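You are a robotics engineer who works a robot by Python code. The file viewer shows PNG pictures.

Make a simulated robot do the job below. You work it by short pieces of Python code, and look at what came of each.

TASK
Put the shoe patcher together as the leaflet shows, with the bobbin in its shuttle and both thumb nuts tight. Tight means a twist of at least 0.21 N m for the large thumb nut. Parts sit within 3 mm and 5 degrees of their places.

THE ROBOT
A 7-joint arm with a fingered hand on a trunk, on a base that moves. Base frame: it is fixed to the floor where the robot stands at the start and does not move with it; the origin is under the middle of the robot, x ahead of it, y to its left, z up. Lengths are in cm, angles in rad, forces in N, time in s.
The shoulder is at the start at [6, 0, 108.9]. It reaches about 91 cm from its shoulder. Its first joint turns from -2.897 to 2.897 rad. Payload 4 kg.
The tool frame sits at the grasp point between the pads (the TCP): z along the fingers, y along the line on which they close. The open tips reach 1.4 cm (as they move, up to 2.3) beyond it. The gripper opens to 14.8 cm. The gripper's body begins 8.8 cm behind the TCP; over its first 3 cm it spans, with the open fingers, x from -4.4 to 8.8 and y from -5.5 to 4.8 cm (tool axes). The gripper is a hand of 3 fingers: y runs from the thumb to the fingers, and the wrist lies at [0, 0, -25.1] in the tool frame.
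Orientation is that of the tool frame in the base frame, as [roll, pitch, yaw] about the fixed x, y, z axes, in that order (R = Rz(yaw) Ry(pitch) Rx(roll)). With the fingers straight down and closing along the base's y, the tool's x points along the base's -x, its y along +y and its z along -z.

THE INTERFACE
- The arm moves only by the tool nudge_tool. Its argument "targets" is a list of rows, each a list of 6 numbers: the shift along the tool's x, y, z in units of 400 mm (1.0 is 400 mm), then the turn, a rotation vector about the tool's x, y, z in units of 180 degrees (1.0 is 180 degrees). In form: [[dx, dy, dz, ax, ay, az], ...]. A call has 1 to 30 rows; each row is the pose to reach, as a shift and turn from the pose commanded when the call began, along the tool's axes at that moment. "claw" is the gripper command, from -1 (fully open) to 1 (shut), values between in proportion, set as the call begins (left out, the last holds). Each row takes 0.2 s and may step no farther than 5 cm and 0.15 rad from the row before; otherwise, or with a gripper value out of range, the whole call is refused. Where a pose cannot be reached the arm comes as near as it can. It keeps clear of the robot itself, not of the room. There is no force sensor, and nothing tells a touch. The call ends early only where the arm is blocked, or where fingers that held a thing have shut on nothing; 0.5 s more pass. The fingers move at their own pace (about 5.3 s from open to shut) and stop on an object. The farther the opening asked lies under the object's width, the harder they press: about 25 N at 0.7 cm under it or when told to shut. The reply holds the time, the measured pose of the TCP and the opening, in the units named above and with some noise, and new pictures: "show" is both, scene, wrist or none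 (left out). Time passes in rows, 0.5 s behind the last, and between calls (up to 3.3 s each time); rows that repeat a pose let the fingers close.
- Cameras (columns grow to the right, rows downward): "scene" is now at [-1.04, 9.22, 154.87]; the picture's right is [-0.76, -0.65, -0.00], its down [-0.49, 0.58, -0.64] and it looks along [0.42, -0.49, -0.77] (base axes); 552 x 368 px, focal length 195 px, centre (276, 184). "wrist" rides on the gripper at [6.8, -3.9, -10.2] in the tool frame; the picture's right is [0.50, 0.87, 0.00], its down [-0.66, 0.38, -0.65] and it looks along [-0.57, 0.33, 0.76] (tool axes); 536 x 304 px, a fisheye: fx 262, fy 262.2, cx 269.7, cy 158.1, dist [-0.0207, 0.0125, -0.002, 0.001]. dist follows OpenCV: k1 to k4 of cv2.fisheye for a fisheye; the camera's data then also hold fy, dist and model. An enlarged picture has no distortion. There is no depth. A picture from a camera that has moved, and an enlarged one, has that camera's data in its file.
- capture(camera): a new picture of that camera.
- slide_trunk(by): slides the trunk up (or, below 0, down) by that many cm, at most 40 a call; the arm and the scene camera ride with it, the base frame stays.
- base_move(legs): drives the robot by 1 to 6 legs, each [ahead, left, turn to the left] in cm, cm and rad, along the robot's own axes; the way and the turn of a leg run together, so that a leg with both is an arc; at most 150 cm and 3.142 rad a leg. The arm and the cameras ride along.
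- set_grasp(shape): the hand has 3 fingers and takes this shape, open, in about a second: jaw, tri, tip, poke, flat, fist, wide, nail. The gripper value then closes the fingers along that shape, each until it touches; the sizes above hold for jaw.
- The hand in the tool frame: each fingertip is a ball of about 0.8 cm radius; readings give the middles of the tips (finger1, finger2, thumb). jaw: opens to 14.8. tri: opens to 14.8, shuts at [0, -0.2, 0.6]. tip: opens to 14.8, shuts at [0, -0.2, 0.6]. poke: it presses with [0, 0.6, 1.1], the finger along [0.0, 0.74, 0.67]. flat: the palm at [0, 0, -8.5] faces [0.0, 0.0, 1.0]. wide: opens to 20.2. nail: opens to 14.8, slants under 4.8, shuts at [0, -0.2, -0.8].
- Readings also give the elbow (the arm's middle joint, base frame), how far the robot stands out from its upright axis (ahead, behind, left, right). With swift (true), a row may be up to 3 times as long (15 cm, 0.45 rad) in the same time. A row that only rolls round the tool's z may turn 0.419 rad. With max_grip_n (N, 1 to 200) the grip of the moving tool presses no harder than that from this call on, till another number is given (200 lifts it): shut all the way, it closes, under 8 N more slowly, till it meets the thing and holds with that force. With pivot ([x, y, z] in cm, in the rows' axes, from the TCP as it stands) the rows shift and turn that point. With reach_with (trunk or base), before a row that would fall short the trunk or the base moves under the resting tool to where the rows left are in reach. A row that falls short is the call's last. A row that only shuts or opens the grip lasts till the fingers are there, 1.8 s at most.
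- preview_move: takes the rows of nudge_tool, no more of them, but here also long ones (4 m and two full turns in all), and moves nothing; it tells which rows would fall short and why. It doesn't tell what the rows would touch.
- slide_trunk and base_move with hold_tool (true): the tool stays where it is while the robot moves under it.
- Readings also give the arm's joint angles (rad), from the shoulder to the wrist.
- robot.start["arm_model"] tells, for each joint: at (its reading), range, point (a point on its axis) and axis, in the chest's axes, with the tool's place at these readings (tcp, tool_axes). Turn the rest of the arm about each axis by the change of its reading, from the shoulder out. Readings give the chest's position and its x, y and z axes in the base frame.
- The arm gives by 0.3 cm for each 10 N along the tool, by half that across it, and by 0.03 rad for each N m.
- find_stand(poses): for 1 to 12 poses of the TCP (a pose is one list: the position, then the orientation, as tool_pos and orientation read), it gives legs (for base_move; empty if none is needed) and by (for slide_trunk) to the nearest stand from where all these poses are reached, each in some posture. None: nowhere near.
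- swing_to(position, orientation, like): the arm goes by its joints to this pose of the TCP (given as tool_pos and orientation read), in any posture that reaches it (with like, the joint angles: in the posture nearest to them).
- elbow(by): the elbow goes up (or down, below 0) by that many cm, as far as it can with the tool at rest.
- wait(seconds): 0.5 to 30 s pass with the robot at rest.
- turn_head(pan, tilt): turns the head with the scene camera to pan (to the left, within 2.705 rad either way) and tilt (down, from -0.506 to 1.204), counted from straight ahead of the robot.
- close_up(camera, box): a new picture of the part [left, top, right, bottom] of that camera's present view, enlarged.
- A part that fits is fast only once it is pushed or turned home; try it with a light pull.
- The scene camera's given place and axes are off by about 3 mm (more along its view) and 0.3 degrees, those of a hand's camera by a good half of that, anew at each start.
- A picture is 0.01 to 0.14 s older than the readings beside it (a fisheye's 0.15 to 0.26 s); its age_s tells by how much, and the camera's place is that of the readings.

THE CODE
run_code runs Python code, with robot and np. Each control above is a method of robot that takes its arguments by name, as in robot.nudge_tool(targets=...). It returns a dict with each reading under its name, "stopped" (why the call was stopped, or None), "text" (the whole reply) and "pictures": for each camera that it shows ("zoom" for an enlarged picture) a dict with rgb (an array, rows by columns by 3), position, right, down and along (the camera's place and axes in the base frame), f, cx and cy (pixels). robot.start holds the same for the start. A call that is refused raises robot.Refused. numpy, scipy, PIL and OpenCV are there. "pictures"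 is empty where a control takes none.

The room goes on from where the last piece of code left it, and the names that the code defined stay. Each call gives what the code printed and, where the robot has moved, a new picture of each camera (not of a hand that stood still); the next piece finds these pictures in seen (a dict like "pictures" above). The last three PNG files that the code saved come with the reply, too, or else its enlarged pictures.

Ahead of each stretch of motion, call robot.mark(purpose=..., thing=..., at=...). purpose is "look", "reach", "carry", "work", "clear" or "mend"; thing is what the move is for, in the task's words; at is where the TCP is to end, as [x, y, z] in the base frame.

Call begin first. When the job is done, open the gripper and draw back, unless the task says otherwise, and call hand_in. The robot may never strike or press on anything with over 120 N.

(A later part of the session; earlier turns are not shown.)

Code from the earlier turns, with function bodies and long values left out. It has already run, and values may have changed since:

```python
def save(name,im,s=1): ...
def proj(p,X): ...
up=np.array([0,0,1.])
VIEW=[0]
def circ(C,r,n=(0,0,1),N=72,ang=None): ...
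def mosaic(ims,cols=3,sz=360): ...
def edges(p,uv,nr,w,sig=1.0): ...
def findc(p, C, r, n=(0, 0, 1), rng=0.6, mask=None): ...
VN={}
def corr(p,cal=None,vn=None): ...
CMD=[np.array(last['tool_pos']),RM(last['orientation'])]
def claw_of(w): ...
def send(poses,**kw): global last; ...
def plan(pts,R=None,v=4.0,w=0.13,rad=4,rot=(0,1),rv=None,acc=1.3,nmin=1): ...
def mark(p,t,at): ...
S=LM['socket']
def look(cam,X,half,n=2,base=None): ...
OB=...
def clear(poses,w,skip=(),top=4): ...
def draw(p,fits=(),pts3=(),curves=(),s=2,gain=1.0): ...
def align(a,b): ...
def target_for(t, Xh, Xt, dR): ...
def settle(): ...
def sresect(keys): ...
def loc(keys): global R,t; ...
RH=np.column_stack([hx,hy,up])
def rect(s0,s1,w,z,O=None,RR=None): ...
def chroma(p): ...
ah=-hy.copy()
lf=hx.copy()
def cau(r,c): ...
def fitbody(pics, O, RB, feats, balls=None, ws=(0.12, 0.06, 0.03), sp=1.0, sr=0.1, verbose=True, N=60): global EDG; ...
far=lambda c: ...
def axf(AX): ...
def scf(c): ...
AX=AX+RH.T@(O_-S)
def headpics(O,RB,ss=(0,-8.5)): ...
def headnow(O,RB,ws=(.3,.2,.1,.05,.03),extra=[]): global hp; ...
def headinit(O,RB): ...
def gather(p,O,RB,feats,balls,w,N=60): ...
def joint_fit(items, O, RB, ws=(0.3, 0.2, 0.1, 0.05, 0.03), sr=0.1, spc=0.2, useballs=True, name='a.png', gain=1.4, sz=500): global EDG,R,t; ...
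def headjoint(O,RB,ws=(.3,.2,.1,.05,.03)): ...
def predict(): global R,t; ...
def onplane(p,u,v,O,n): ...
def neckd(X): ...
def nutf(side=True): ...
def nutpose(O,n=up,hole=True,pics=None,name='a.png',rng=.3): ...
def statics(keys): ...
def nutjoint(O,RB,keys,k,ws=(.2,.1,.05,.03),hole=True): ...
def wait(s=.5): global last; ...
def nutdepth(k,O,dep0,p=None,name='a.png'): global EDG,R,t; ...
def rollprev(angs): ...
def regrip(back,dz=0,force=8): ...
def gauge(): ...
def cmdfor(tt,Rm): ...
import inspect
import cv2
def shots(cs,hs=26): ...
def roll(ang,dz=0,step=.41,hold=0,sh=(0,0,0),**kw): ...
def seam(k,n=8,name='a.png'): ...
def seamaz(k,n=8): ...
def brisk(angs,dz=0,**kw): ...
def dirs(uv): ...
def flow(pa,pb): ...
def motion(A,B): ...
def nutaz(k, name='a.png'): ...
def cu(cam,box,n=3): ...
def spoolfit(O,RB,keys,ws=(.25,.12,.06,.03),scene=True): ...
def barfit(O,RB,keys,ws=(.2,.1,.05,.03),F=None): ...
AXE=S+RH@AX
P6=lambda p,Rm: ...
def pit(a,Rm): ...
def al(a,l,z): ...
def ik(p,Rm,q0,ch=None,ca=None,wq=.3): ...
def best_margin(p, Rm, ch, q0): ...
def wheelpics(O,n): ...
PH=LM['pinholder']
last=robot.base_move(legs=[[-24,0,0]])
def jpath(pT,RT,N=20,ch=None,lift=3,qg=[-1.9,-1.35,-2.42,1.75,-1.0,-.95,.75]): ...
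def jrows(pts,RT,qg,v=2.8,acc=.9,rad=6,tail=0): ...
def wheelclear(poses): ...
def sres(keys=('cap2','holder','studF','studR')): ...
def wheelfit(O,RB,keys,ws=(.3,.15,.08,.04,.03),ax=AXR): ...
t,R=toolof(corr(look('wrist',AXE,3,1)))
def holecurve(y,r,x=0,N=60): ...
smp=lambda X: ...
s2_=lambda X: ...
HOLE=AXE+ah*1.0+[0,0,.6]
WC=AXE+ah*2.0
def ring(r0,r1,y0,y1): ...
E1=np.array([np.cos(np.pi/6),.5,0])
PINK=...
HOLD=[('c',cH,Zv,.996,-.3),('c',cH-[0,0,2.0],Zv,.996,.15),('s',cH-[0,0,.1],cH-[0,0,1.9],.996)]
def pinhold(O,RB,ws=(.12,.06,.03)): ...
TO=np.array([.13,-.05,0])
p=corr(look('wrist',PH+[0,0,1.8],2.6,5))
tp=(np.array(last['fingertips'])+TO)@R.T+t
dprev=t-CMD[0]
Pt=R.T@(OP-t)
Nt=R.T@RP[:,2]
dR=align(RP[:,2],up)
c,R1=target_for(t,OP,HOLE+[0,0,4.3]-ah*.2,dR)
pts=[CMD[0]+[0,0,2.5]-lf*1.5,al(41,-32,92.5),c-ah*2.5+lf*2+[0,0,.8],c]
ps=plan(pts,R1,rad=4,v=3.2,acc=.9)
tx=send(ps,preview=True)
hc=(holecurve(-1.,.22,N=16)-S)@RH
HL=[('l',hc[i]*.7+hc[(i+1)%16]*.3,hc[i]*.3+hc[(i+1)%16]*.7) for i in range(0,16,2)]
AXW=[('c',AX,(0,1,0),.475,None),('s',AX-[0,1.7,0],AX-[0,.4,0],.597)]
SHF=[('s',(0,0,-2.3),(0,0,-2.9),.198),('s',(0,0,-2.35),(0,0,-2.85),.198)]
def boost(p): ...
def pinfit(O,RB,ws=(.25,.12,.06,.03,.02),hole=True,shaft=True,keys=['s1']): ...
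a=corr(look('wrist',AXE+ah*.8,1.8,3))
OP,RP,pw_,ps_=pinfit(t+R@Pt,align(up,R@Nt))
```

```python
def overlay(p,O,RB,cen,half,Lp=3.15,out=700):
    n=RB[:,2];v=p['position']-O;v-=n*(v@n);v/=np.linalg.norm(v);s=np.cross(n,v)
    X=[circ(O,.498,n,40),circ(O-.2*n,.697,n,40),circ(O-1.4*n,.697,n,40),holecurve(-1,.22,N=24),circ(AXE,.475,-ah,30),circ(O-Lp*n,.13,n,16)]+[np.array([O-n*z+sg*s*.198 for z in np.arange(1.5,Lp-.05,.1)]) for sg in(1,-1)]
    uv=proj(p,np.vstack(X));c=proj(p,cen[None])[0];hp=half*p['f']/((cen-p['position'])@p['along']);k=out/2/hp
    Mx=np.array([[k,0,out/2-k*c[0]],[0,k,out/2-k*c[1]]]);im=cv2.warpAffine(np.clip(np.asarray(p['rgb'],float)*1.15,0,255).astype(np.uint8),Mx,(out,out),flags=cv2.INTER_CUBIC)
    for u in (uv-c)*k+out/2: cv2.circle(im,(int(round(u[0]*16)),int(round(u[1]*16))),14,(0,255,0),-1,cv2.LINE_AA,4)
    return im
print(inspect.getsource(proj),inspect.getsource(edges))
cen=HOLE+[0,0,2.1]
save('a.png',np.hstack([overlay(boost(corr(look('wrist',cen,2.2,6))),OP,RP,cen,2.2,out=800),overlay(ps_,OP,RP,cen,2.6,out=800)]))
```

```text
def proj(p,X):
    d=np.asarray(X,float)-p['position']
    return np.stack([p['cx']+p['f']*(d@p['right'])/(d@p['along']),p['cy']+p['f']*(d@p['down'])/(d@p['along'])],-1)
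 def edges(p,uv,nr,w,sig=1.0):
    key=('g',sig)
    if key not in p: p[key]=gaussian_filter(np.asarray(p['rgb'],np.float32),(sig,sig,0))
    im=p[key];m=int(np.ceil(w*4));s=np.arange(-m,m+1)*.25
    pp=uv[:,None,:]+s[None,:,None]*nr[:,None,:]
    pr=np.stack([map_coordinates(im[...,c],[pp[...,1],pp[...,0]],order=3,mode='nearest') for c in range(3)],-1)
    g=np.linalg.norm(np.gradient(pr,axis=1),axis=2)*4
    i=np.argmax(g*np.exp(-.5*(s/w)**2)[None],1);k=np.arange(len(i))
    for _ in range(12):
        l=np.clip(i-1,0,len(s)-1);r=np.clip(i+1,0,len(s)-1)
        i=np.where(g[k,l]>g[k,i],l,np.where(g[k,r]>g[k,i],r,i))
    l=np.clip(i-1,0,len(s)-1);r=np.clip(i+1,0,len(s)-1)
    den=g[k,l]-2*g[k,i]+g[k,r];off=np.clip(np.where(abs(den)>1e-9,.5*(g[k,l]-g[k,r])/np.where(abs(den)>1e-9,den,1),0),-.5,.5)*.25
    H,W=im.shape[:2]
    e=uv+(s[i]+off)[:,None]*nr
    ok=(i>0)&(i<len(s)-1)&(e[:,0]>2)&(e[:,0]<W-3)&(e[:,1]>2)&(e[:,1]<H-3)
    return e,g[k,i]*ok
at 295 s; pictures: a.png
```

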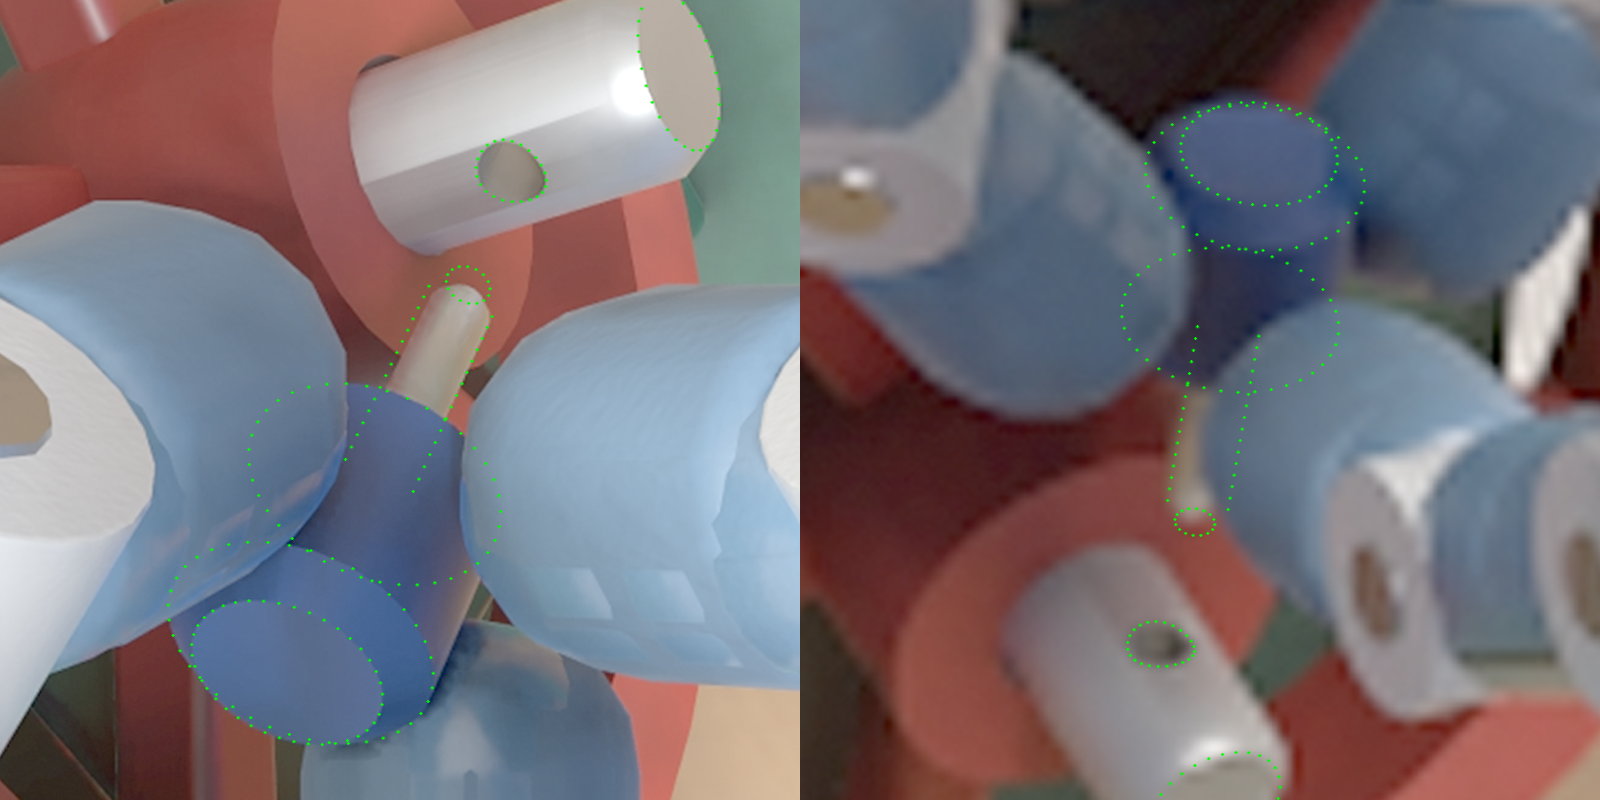

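```python
SHF=[('s',(0,0,-2.2),(0,0,-2.75),.179),('s',(0,0,-2.25),(0,0,-2.7),.179)]
def pinfit(O,RB,ws=(.15,.08,.04,.02),hole=True,shaft=True,keys=['s1']):
    n=RB[:,2];p=boost(corr(look('wrist',O-1.5*n,1.5,8)));a=corr(look('wrist',AXE+ah*.8,1.5,5));q=boost(corr(look('scene',O-1.5*n,2,10)))
    it=[(p,PINK+(SHF if shaft else []),True),(a,AXW+(HL if hole else []),False)]+statics(keys)
    O,RB=joint_fit(it,O,RB,ws,sz=560,gain=1.1,sr=.1,name=None);n=RB[:,2]
    print('tip - hole',RH.T@(O-3.0*n-HOLE),'axis',RH.T@n,'in tool',R.T@(O-t))
    cen=(O+HOLE)/2-[0,0,.3];save('a.png',np.hstack([overlay(boost(corr(look('wrist',cen,2.2,6))),O,RB,cen,2.2,3.0,out=750),overlay(q,O,RB,cen,2.6,3.0,out=750)]));return O,RB
OP,RP=pinfit(OP,RP,ws=(.05,.03,.02))
d=HOLE-(OP-3.0*RP[:,2]);c0=CMD[0].copy();dprev=t-CMD[0];Pt=R.T@(OP-t)
assert abs((RH.T@d)[0])<.08 and abs((RH.T@d)[1]+.115)<.06
dxy=np.r_[d[:2],0]*.5+RH@[.01,-.11,0]*.5
send([(c0+dxy+[0,0,d[2]+z],CMD[1]) for z in(.9,.5,.22,.03,-.15,-.38,-.38)])
predict();OP,RP=pinfit(t+R@Pt,RP,hole=False,shaft=False)
```

```text
joint d [-0.027 -0.012  0.02 ] rot [0.005 0.002 0.   ] cam [ 0.009  0.056 -0.036] [0.749 2.645 0.961] sd [0.019 0.011 0.02  0.002 0.003 0.1  ] 
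  n [136, 135, 40] med [0.22, 0.23, 0.45] true-cmd [0.149 0.392 0.019]
tip - hole [-0.033  0.164  1.324] axis [-0.006  0.013  1.   ] in tool [-0.664 -0.631 -0.012]
t 296.3 stop None tcp [ 32.69 -57.13  89.98] err [ 0.353  0.442 -0.057] rot [-0.004 -0.004  0.007] w 1.48 
  q [-2.105, -1.257, -1.901, 1.218, -1.206, 1.042, -1.983] elbow [-6.81, -45.83, 118.0] tips [[0.91, 0.5, 0.36], [-1.16, 0.67, 0.6], [0.01, -1.58, 0.58]] chest z 108.82
joint d [0.129 0.    0.179] rot [0.001 0.037 0.02 ] cam [-0.047  0.147 -0.114] [ 0.423  1.723 -0.08 ] sd [0.037 0.018 0.036 0.004 0.004 0.072] 
  n [107, 66, 40] med [0.19, 0.24, 0.42] true-cmd [0.266 0.439 0.168]
tip - hole [-0.003  0.01  -0.199] axis [ 0.003 -0.022  1.   ] in tool [-0.671 -0.684 -0.033]
at 296 s; pictures: scene, wrist, a.png
```

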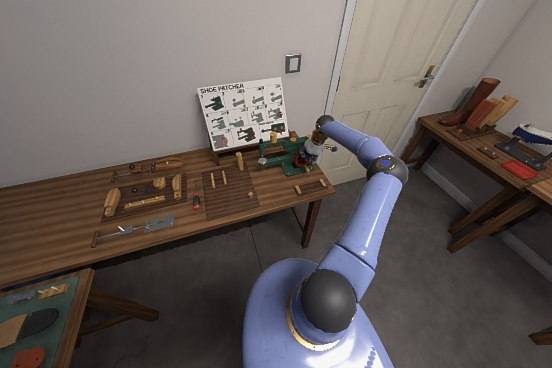

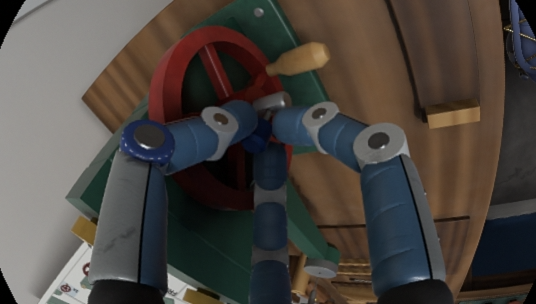

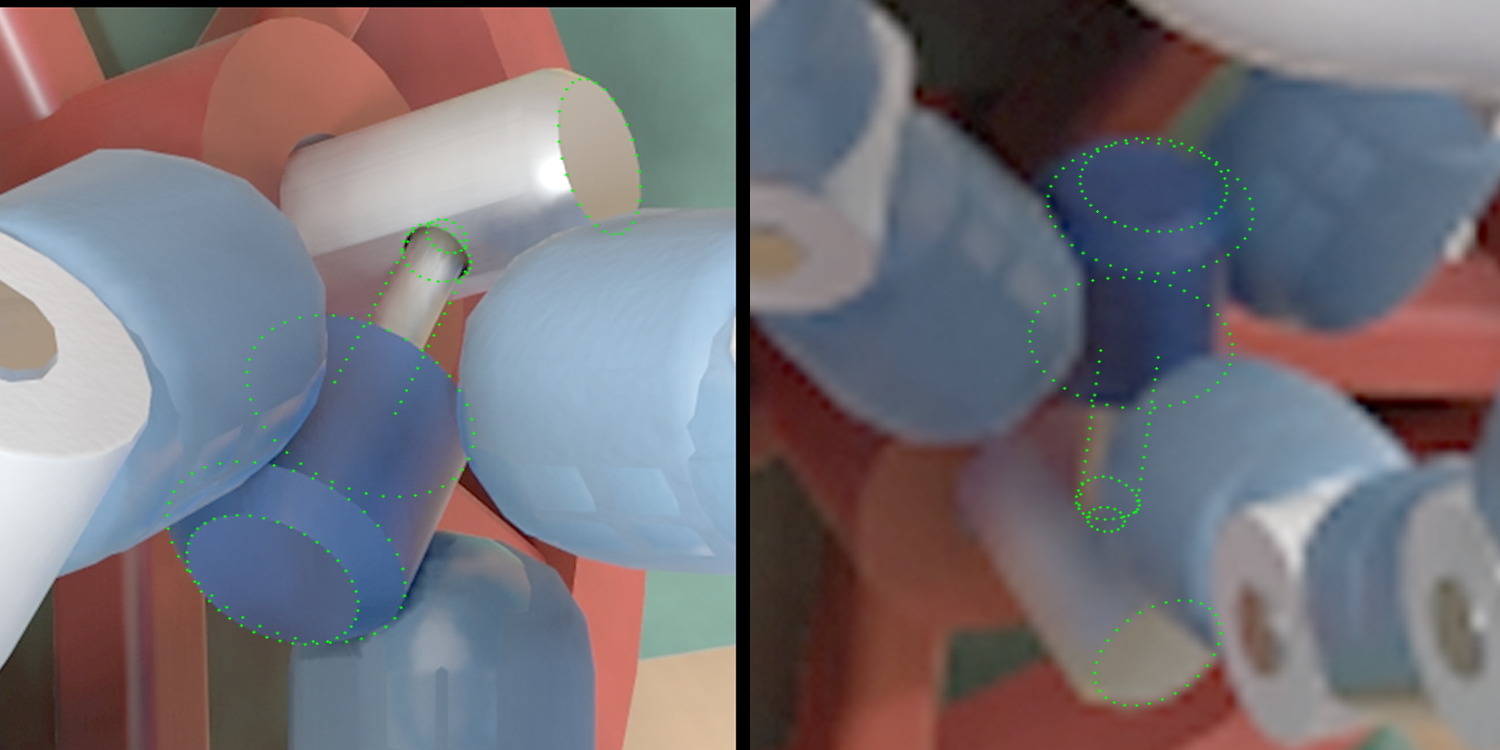

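```python
c0=CMD[0].copy();dprev=t-CMD[0];Pt=R.T@(OP-t)
send([(c0-ah*.06-[0,0,z],CMD[1]) for z in(.15,.45,.8,1.1,1.35,1.5,1.5)])
predict();AXW=[('c',AX,(0,1,0),.475,None),('s',AX-[0,1.7,0],AX-[0,.4,0],.597)]
try: OP,RP=pinfit(t+R@Pt,RP,ws=(.25,.15,.08,.04,.02),hole=False,shaft=False,keys=['s1','cap2'])
except Exception as e: print(e)
save('b.png',mosaic([draw(boost(corr(look('wrist',HOLE+[0,0,.5],2.5,3)))),draw(boost(corr(look('scene',HOLE+[0,0,.5],3,5))))],2,650))
```

```text
t 298.2 stop None tcp [ 32.53 -57.16  88.51] err [ 0.251  0.396 -0.027] rot [-0.004 -0.004  0.007] w 1.28 
  q [-2.105, -1.278, -1.916, 1.225, -1.223, 1.018, -1.976] elbow [-6.73, -46.09, 117.31] tips [[0.91, 0.5, 0.36], [-0.98, 0.69, 0.51], [-0.05, -1.36, 0.53]] chest z 108.82
joint d [-0.522 -0.141  0.221] rot [ 0.074 -0.073  0.009] cam [-0.114 -0.018  0.029] [-1.698  0.991 -0.088] sd [0.048 0.022 0.042 0.007 0.008 0.087] 
  n [70, 15, 40, 60] med [0.94, 0.38, 0.43, 0.09] true-cmd [0.232 0.354 0.037]
tip - hole [-0.006  0.385 -1.465] axis [-0.088  0.027  0.996] in tool [-0.309 -0.69  -0.52 ]
at 298 s; pictures: scene, wrist, a.png, b.png
```

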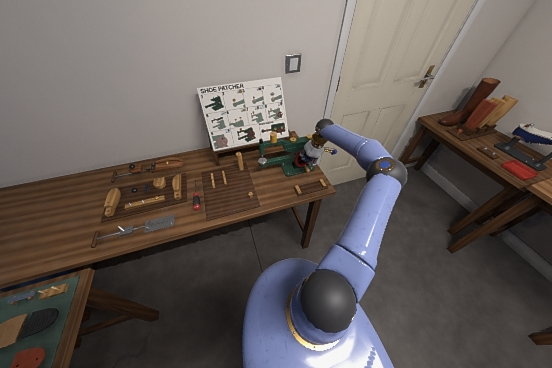

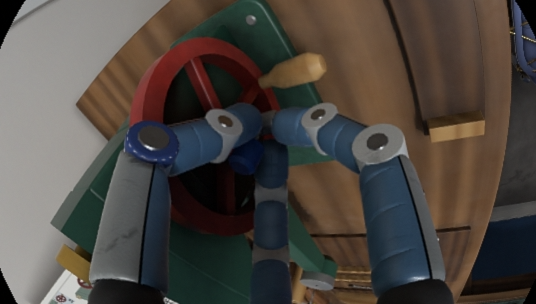

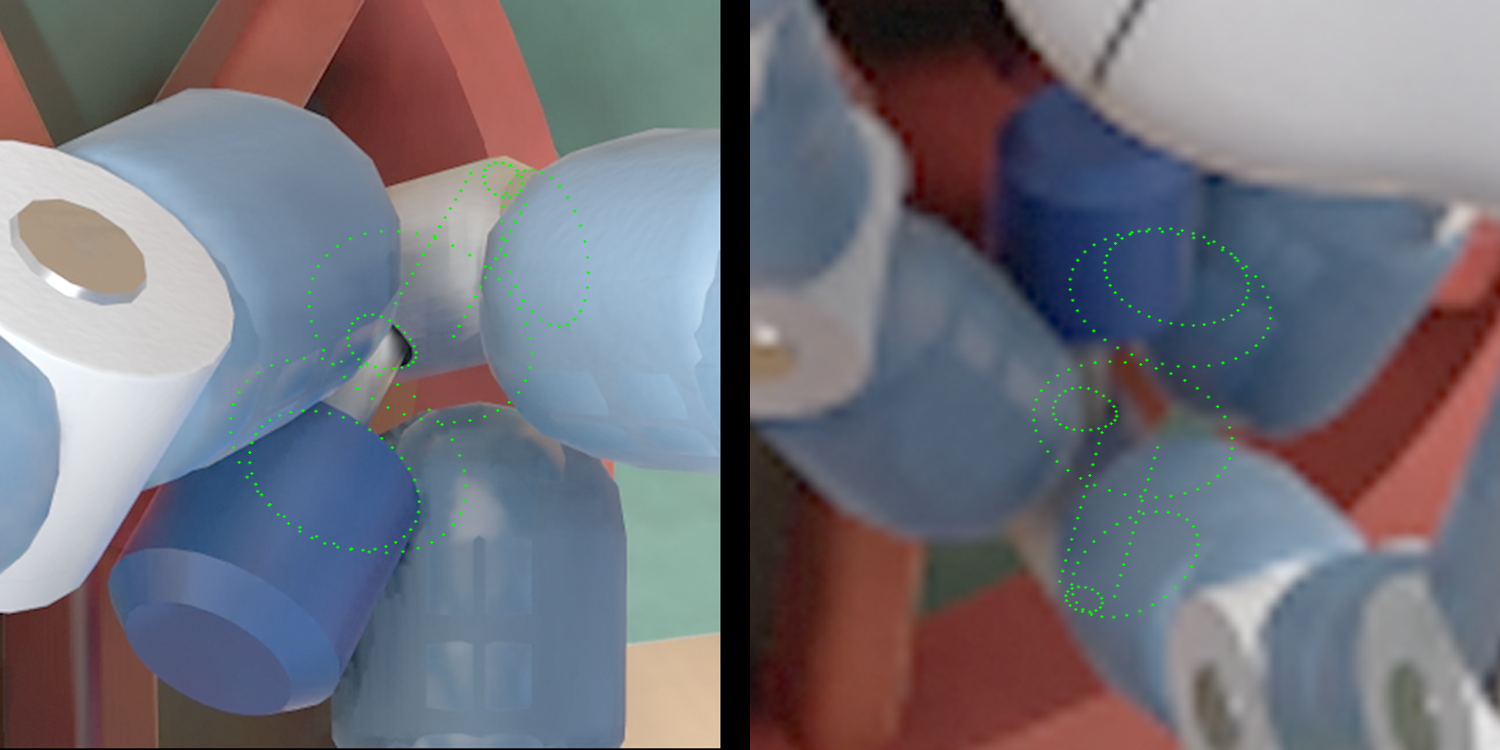

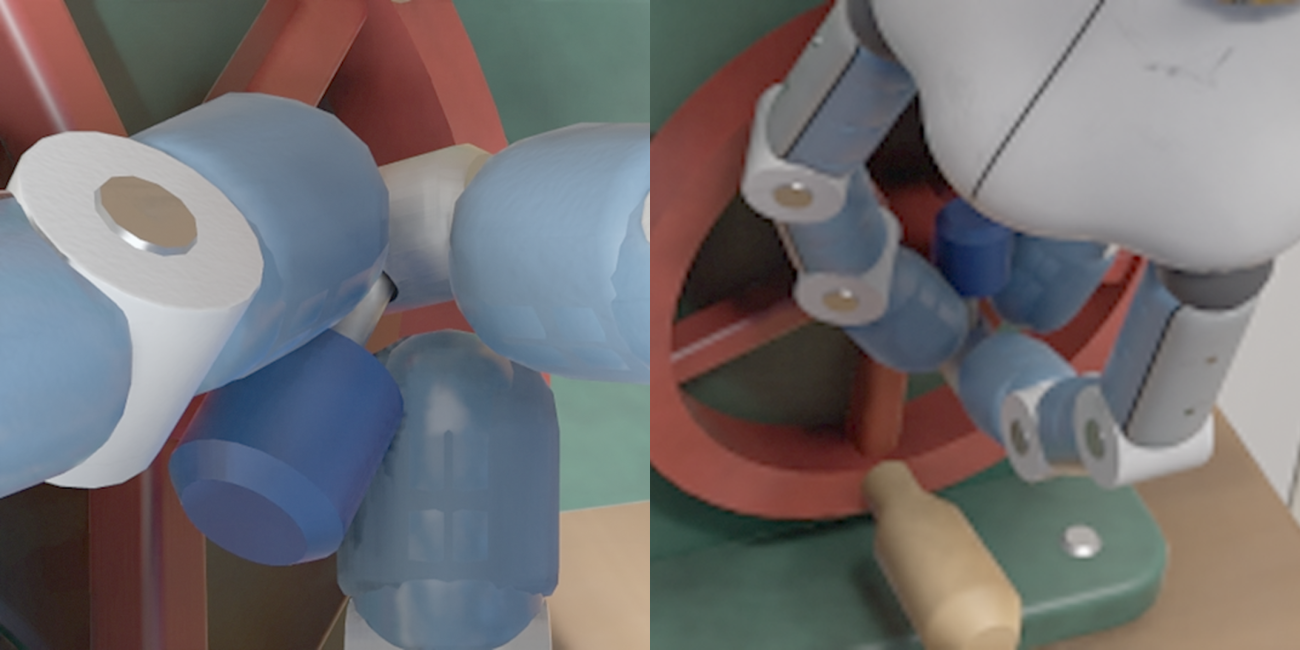

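```python
predict()
n0=RH@np.array([0,-.1,1]);n0/=np.linalg.norm(n0);O=HOLE+n0*2.75
p=boost(corr(look('wrist',O-1.3*n0,1.5,8)));q=boost(corr(look('scene',O-1.5*n0,2,10)))
cW=RH.T@(WC-S)
RIMF=[('c',cW-[0,1.2,.03],(0,1,0),5.99,None),('c',cW-[0,1.2,.03],(0,1,0),4.89,None)]
a=boost(corr(look('wrist',AXE+ah*.8,1.2,5)))
_=joint_fit([(a,[('s',AX-[0,.9,0],AX-[0,.3,0],.597)]+HL,False)]+statics(['s1','cap2']),O,RP,(.1,.05,.03),name='c.png',useballs=False)
f=findc(p,O,.498,n0,rng=.4);print(RH.T@(f['C']-HOLE),f['r'],f['res'])
OP,RP=fitbody([p],f['C'],align(up,n0),PINK,None,ws=(.15,.08,.04,.02),sr=.2);n=RP[:,2]
print('top',RH.T@(OP-HOLE),'tip',RH.T@(OP-3*n-HOLE),'axis',RH.T@n)
cen=(OP+HOLE)/2;save('a.png',np.hstack([overlay(boost(corr(look('wrist',cen,2.2,6))),OP,RP,cen,2.0,3.0,out=750),overlay(q,OP,RP,cen,2.6,3.0,out=750)]))
tp=(np.array(last['fingertips'])+TO)@R.T+t;print((tp-HOLE)@RH)
```

```text
joint d [0. 0. 0.] rot [0. 0. 0.] cam [-0.207  0.203 -0.03 ] [-1.74   5.639 -4.483] sd [1.  1.  1.  0.1 0.1 0.1] 
  n [65, 27, 44] med [1.94, 1.25, 1.16] true-cmd [0.263 0.408 0.21 ]
[ 0.073 -0.146  2.65 ] 0.4953095486192676 0.005177265960573141
body [ 33.516 -57.547  90.369] d [ 0.05   0.015 -0.034] rot [-0.027 -0.014  0.02 ] n [138] med 0.17 sd [0.024 0.01  0.017 0.011 0.004 0.116]
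top [ 0.101 -0.19   2.616] tip [ 0.029  0.046 -0.374] axis [ 0.024 -0.078  0.997]
[[ 0.07   1.794  0.279]
 [ 1.202  0.304  0.638]
 [-1.035  0.065  0.727]]
at 298 s; pictures: c.png, a.png
```

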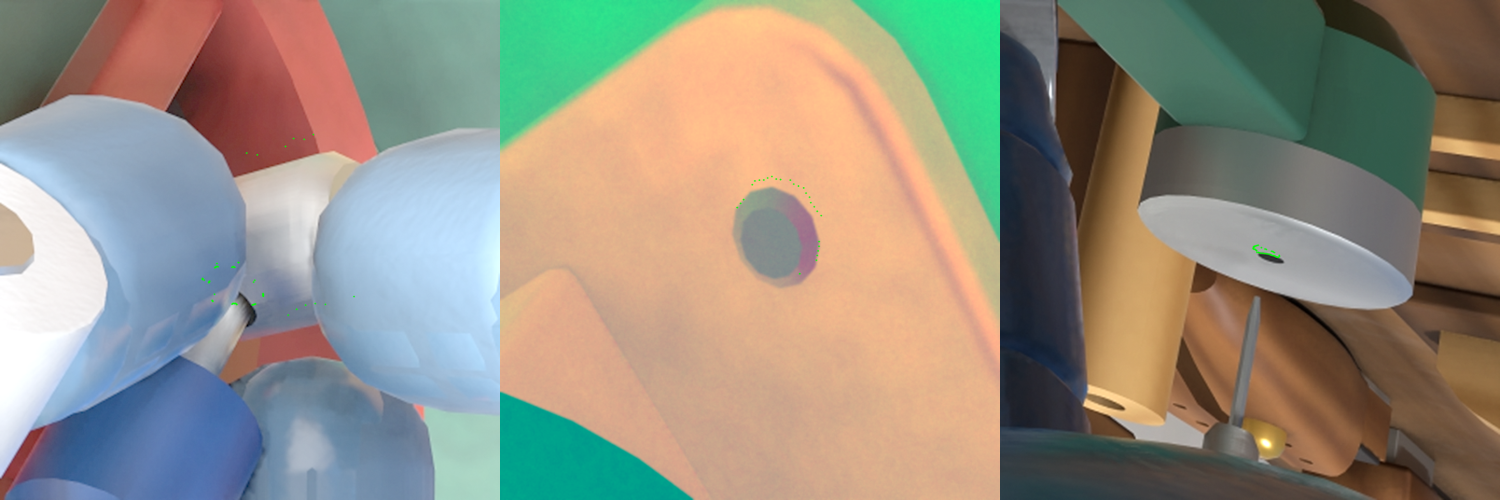

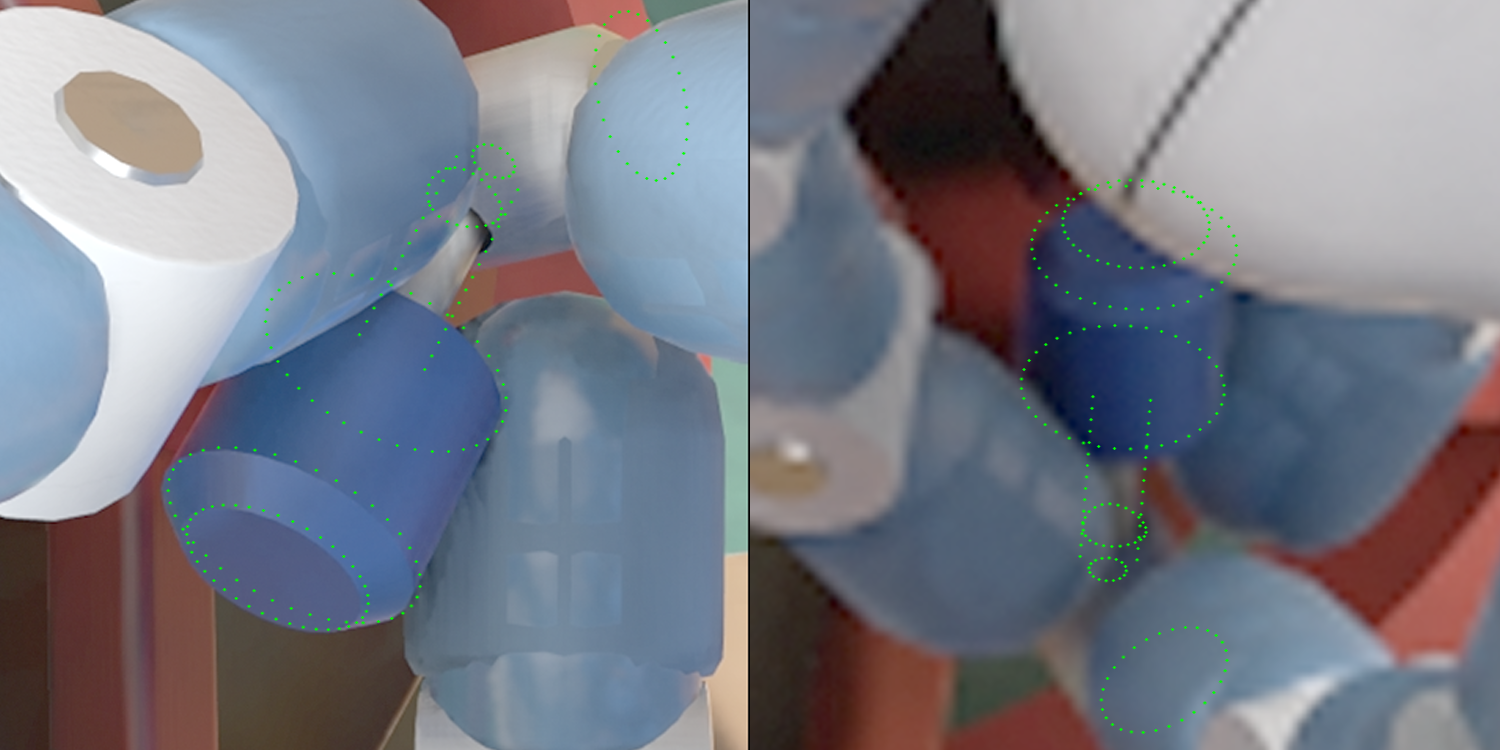

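```python
VN['wrist',VIEW[0]]=np.array([-.114,-.018,.029,0,0,0])
_=joint_fit(statics(['s1','cap2']),O,RP,(.3,.15,.08,.04),name=None,useballs=False)
p=boost(corr(look('wrist',HOLE+n0*1.3,1.5,8)));f=findc(p,OP,.498,n,rng=.4)
OP,RP=fitbody([p],f['C'],RP,PINK,None,ws=(.15,.08,.04,.02),sr=.2);n=RP[:,2]
print('top',RH.T@(OP-HOLE),'tip',RH.T@(OP-3*n-HOLE),'axis',RH.T@n)
tp=(np.array(last['fingertips'])+TO)@R.T+t;print((tp-HOLE)@RH)
assert (OP-3*n-HOLE)[2]<-.33
dprev=t-CMD[0];c0=CMD[0].copy()
print(clear([(t+R@TO+[0,0,z],R) for z in(0,1,2,3)],2.8))
mark('mend','lock pin',c0+[0,0,3.2])
send([(c0,CMD[1])],claw=claw_of(2.8));assert last['width']>2.4
predict()
OP,RP=pinfit(OP,RP,ws=(.3,.15,.08,.04,.02),hole=False,shaft=False,keys=['s1','cap2'])
```

```text
joint d [0. 0. 0.] rot [0. 0. 0.] cam [-0.091 -0.075  0.047] [-1.618 -1.378  0.229] sd [1.  1.  1.  0.1 0.1 0.1] 
  n [40, 60] med [0.35, 0.11] true-cmd [ 0.23   0.348 -0.001]
body [ 33.484 -57.639  90.195] d [ 0.029  0.012 -0.02 ] rot [ 0.    -0.001 -0.033] n [143] med 0.2 sd [0.023 0.01  0.017 0.007 0.003 0.091]
top [ 0.004 -0.184  2.443] tip [-0.059  0.051 -0.548] axis [ 0.021 -0.078  0.997]
[[ 0.009  1.805  0.061]
 [ 1.135  0.313  0.435]
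 [-1.103  0.082  0.515]]
[('hub', (0.25, 'th', 0)), ('rim', (0.39, 'th', 1)), ('spokes', (0.69, 'th', 0)), ('axle', (0.76, 'th', 0))]
t 299.0 stop None tcp [ 32.53 -57.16  88.55] err [0.251 0.396 0.013] rot [-0.004 -0.005  0.007] w 2.85 
  q [-2.105, -1.276, -1.915, 1.225, -1.222, 1.018, -1.977] elbow [-6.73, -46.09, 117.31] tips [[1.94, 1.07, 0.62], [-1.85, 1.18, 0.47], [-0.06, -2.16, 0.66]] chest z 108.82
joint d [-0.03  -0.021  0.074] rot [ 0.008 -0.004 -0.002] cam [-0.113  0.006  0.029] [-0.861  0.403 -0.095] sd [0.01  0.005 0.008 0.008 0.002 0.099] 
  n [152, 71, 40, 60] med [0.19, 0.19, 0.48, 0.12] true-cmd [0.247 0.362 0.099]
tip - hole [-0.061  0.07  -0.474] axis [ 0.012 -0.077  0.997] in tool [-1.198 -0.952 -1.186]
at 299 s; pictures: scene, wrist, a.png
```

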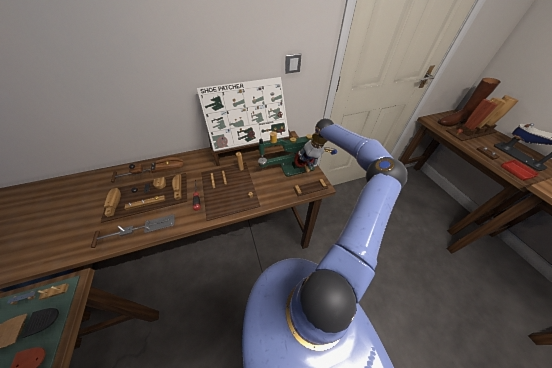

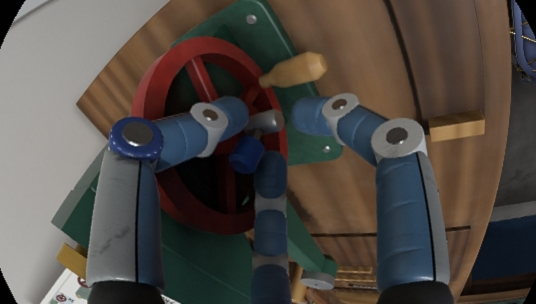

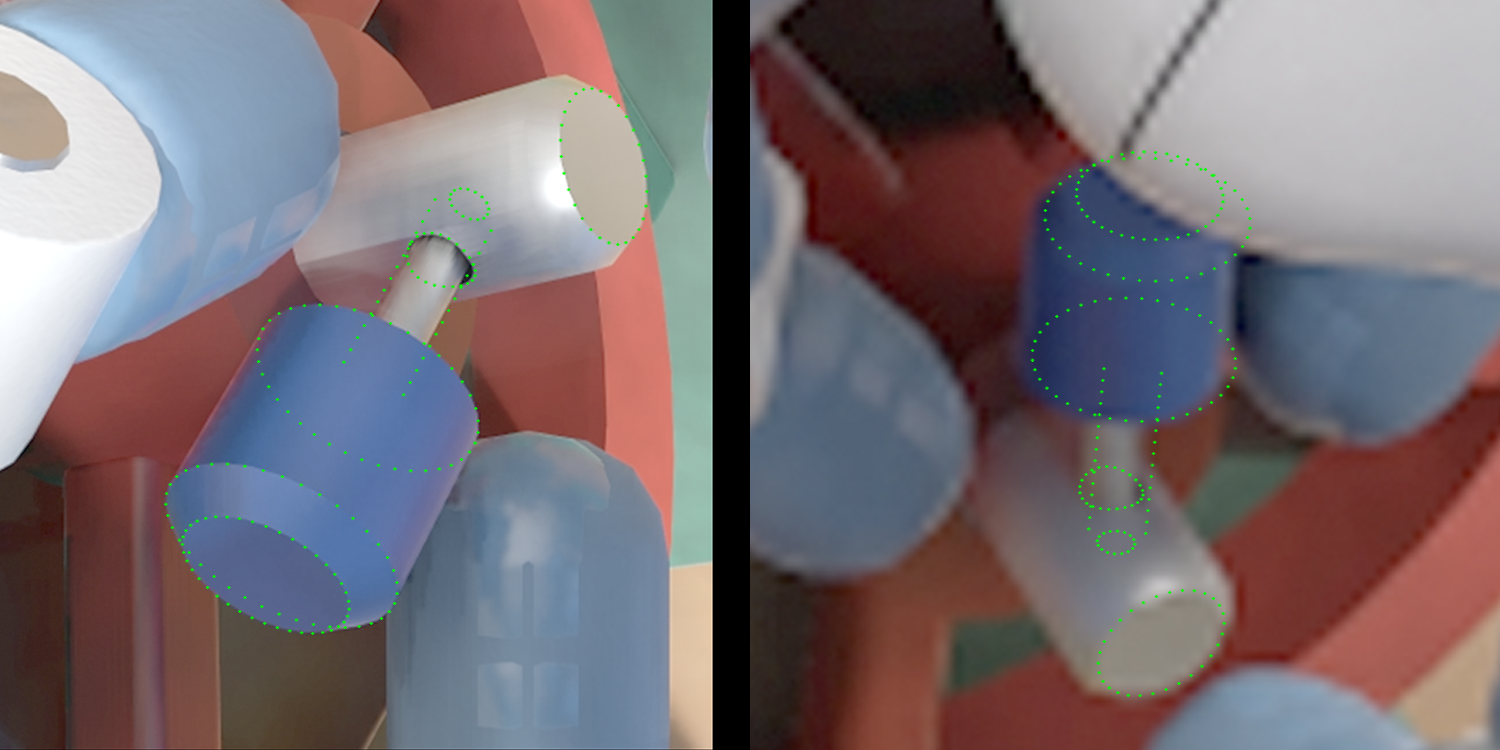

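```python
dprev=t-CMD[0];c0=CMD[0].copy();TOP=OP+RH@[.035,-.035,-.035]
PSH_=-E1*.42+[0,0,.6]+TO
c=c0+(TOP+[0,0,1.3]-ah*.15)-(t+R@PSH_);print(RH.T@(c-c0),clear([(c+dprev+R@TO-[0,0,z],R) for z in(0,1,2)],.1))
up1=np.r_[c0[:2],c[2]]
send([(c0+(up1-c0)*u,CMD[1]) for u in(.2,.55,.87,1)])
send([(up1+(c-up1)*u,CMD[1]) for u in(.1,.25,.45,.7,.9,1,1)],claw=1,max_grip_n=10)
predict();OP,RP=pinfit(OP,RP,ws=(.2,.1,.05,.02),hole=False,shaft=False,keys=['s1','cap2'])
tp=(np.array(last['fingertips'])+TO)@R.T+t;print((tp-TOP)@RH)
```

```text
[-0.053 -0.386  3.348] [('axle', (0.57, 'f1', 2)), ('rim', (0.64, 'th', 1)), ('hub', (0.65, 'f2', 2)), ('spokes', (0.94, 'th', 2))]
t 300.1 stop None tcp [ 32.51 -57.22  91.86] err [ 0.231  0.336 -0.025] rot [-0.004 -0.004  0.007] w 2.85 
  q [-2.1, -1.232, -1.881, 1.211, -1.189, 1.072, -1.993] elbow [-6.84, -45.76, 118.63] tips [[1.94, 1.07, 0.62], [-1.85, 1.18, 0.47], [-0.06, -2.16, 0.66]] chest z 108.82
t 302.7 stop None tcp [ 32.9  -57.28  91.84] err [ 0.264  0.432 -0.045] rot [-0.004 -0.004  0.007] w 0.0 
  q [-2.115, -1.241, -1.881, 1.185, -1.187, 1.079, -2.004] elbow [-6.22, -45.7, 118.53] tips [[0.63, 0.35, 0.69], [-0.7, 0.4, 0.68], [0.0, -0.71, 0.71]] chest z 108.82
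joint d [-0.04  -0.021  0.085] rot [ 0.004 -0.005 -0.   ] cam [-0.065  0.003 -0.062] [-0.917  0.044 -0.342] sd [0.069 0.029 0.083 0.009 0.01  0.1  ] 
  n [42, 73, 40, 60] med [0.22, 0.28, 0.53, 0.08] true-cmd [0.208 0.386 0.052]
tip - hole [-0.077  0.092 -0.39 ] axis [ 0.007 -0.073  0.997] in tool [ 0.031 -0.184  1.709]
[[-0.013  1.237  0.78 ]
 [ 0.708  0.186  1.165]
 [-0.604  0.214  1.134]]
at 303 s; pictures: scene, wrist, a.png
```

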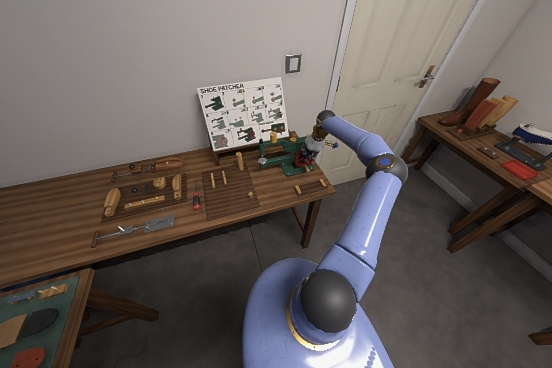

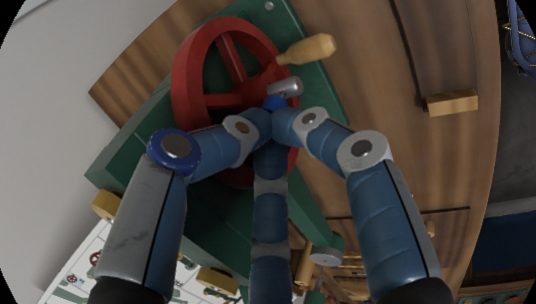

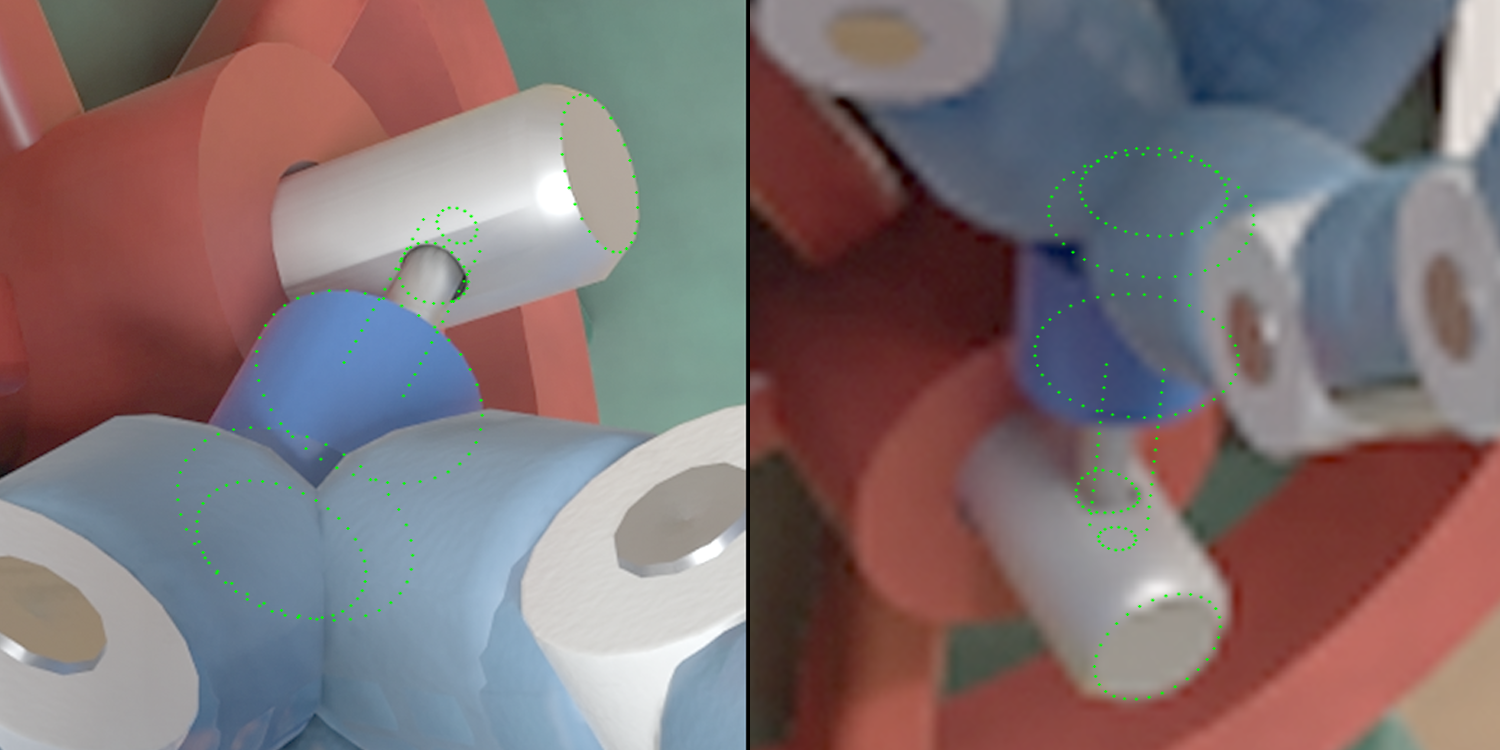

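```python
dprev=t-CMD[0];c0=CMD[0].copy();d0=dprev.copy()
mark('work','lock pin',c0-[0,0,2.1])
send([(c0+RH@[-.04,y,-z],CMD[1]) for y,z in((-.05,.25),(-.05,.55),(.06,.8),(.16,1.1),(.16,1.45),(.16,1.45))])
def pinlook():
    predict();a=corr(look('wrist',AXE+ah*.8,1.5,5))
    joint_fit([(a,AXW,False)]+statics(['s1','cap2']),OP,RP,(.5,.3,.15,.08,.04),name=None);print('give',RH.T@(t-CMD[0]-d0))
    tp=(np.array(last['fingertips'])+TO)@R.T+t;print((tp-HOLE)@RH)
    cen=HOLE+[0,0,.5];O=HOLE+[0,0,1.4]
    save('a.png',np.hstack([overlay(boost(corr(look('wrist',cen,2.2,6))),O,np.eye(3),cen,2.0,3.0,out=750),overlay(boost(corr(look('scene',cen,2.2,8))),O,np.eye(3),cen,2.6,3.0,out=750)]))
pinlook()
```

```text
t 304.1 stop None tcp [ 32.69 -57.21  90.75] err [0.219 0.497 0.315] rot [-0.003 -0.009  0.007] w 0.0 
  q [-2.107, -1.253, -1.892, 1.208, -1.203, 1.052, -1.991] elbow [-6.79, -45.9, 118.49] tips [[0.63, 0.35, 0.69], [-0.65, 0.33, 0.62], [0.01, -0.59, 0.56]] chest z 108.83
joint d [0. 0. 0.] rot [0. 0. 0.] cam [-0.074 -0.008 -0.082] [ 1.412  1.884 -1.309] sd [1.  1.  1.  0.1 0.1 0.1] 
  n [69, 40, 60] med [0.26, 0.45, 0.09] true-cmd [0.148 0.399 0.39 ]
give [-0.004  0.06   0.339]
[[-0.048  1.259  2.149]
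 [ 0.588  0.237  2.59 ]
 [-0.539  0.354  2.623]]
at 304 s; pictures: scene, wrist, a.png
```

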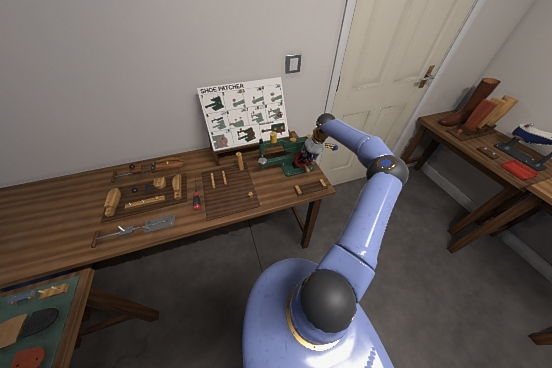

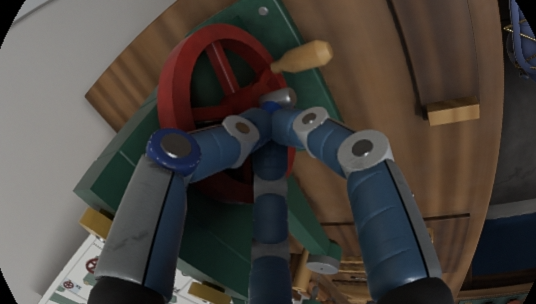

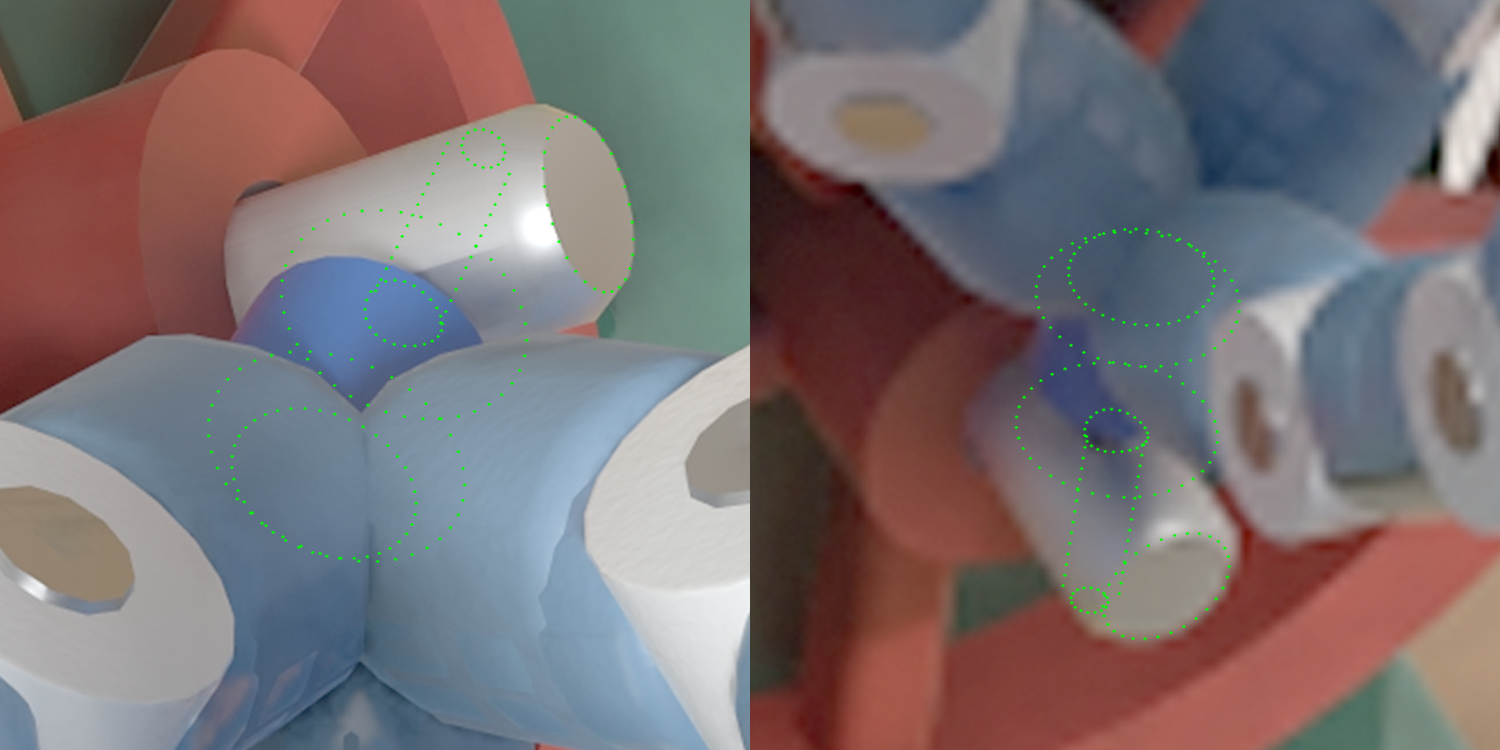

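```python
dprev=t-CMD[0];c0=CMD[0].copy()
send([(c0+RH@[0,0,-z],CMD[1]) for z in(.25,.55,.85,1.1,1.1)])
dprev=dprev+[0,0,.35];pinlook()
```

```text
t 305.2 stop None tcp [ 32.63 -57.15  90.05] err [0.159 0.557 0.715] rot [-0.008 -0.014  0.008] w 0.0 
  q [-2.103, -1.26, -1.899, 1.216, -1.213, 1.033, -1.984] elbow [-6.61, -45.81, 117.97] tips [[0.44, 0.42, 0.77], [-0.65, 0.33, 0.62], [0.02, -0.77, 0.61]] chest z 108.79
joint d [0. 0. 0.] rot [0. 0. 0.] cam [-0.046  0.02  -0.053] [-0.753  1.481 -0.025] sd [1.  1.  1.  0.1 0.1 0.1] 
  n [61, 40, 60] med [0.27, 0.44, 0.1] true-cmd [0.161 0.43  0.895]
give [0.03  0.057 0.844]
[[ 0.141  1.101  1.519]
 [ 0.621  0.23   1.998]
 [-0.666  0.252  2.015]]
at 305 s; pictures: scene, wrist, a.png
```

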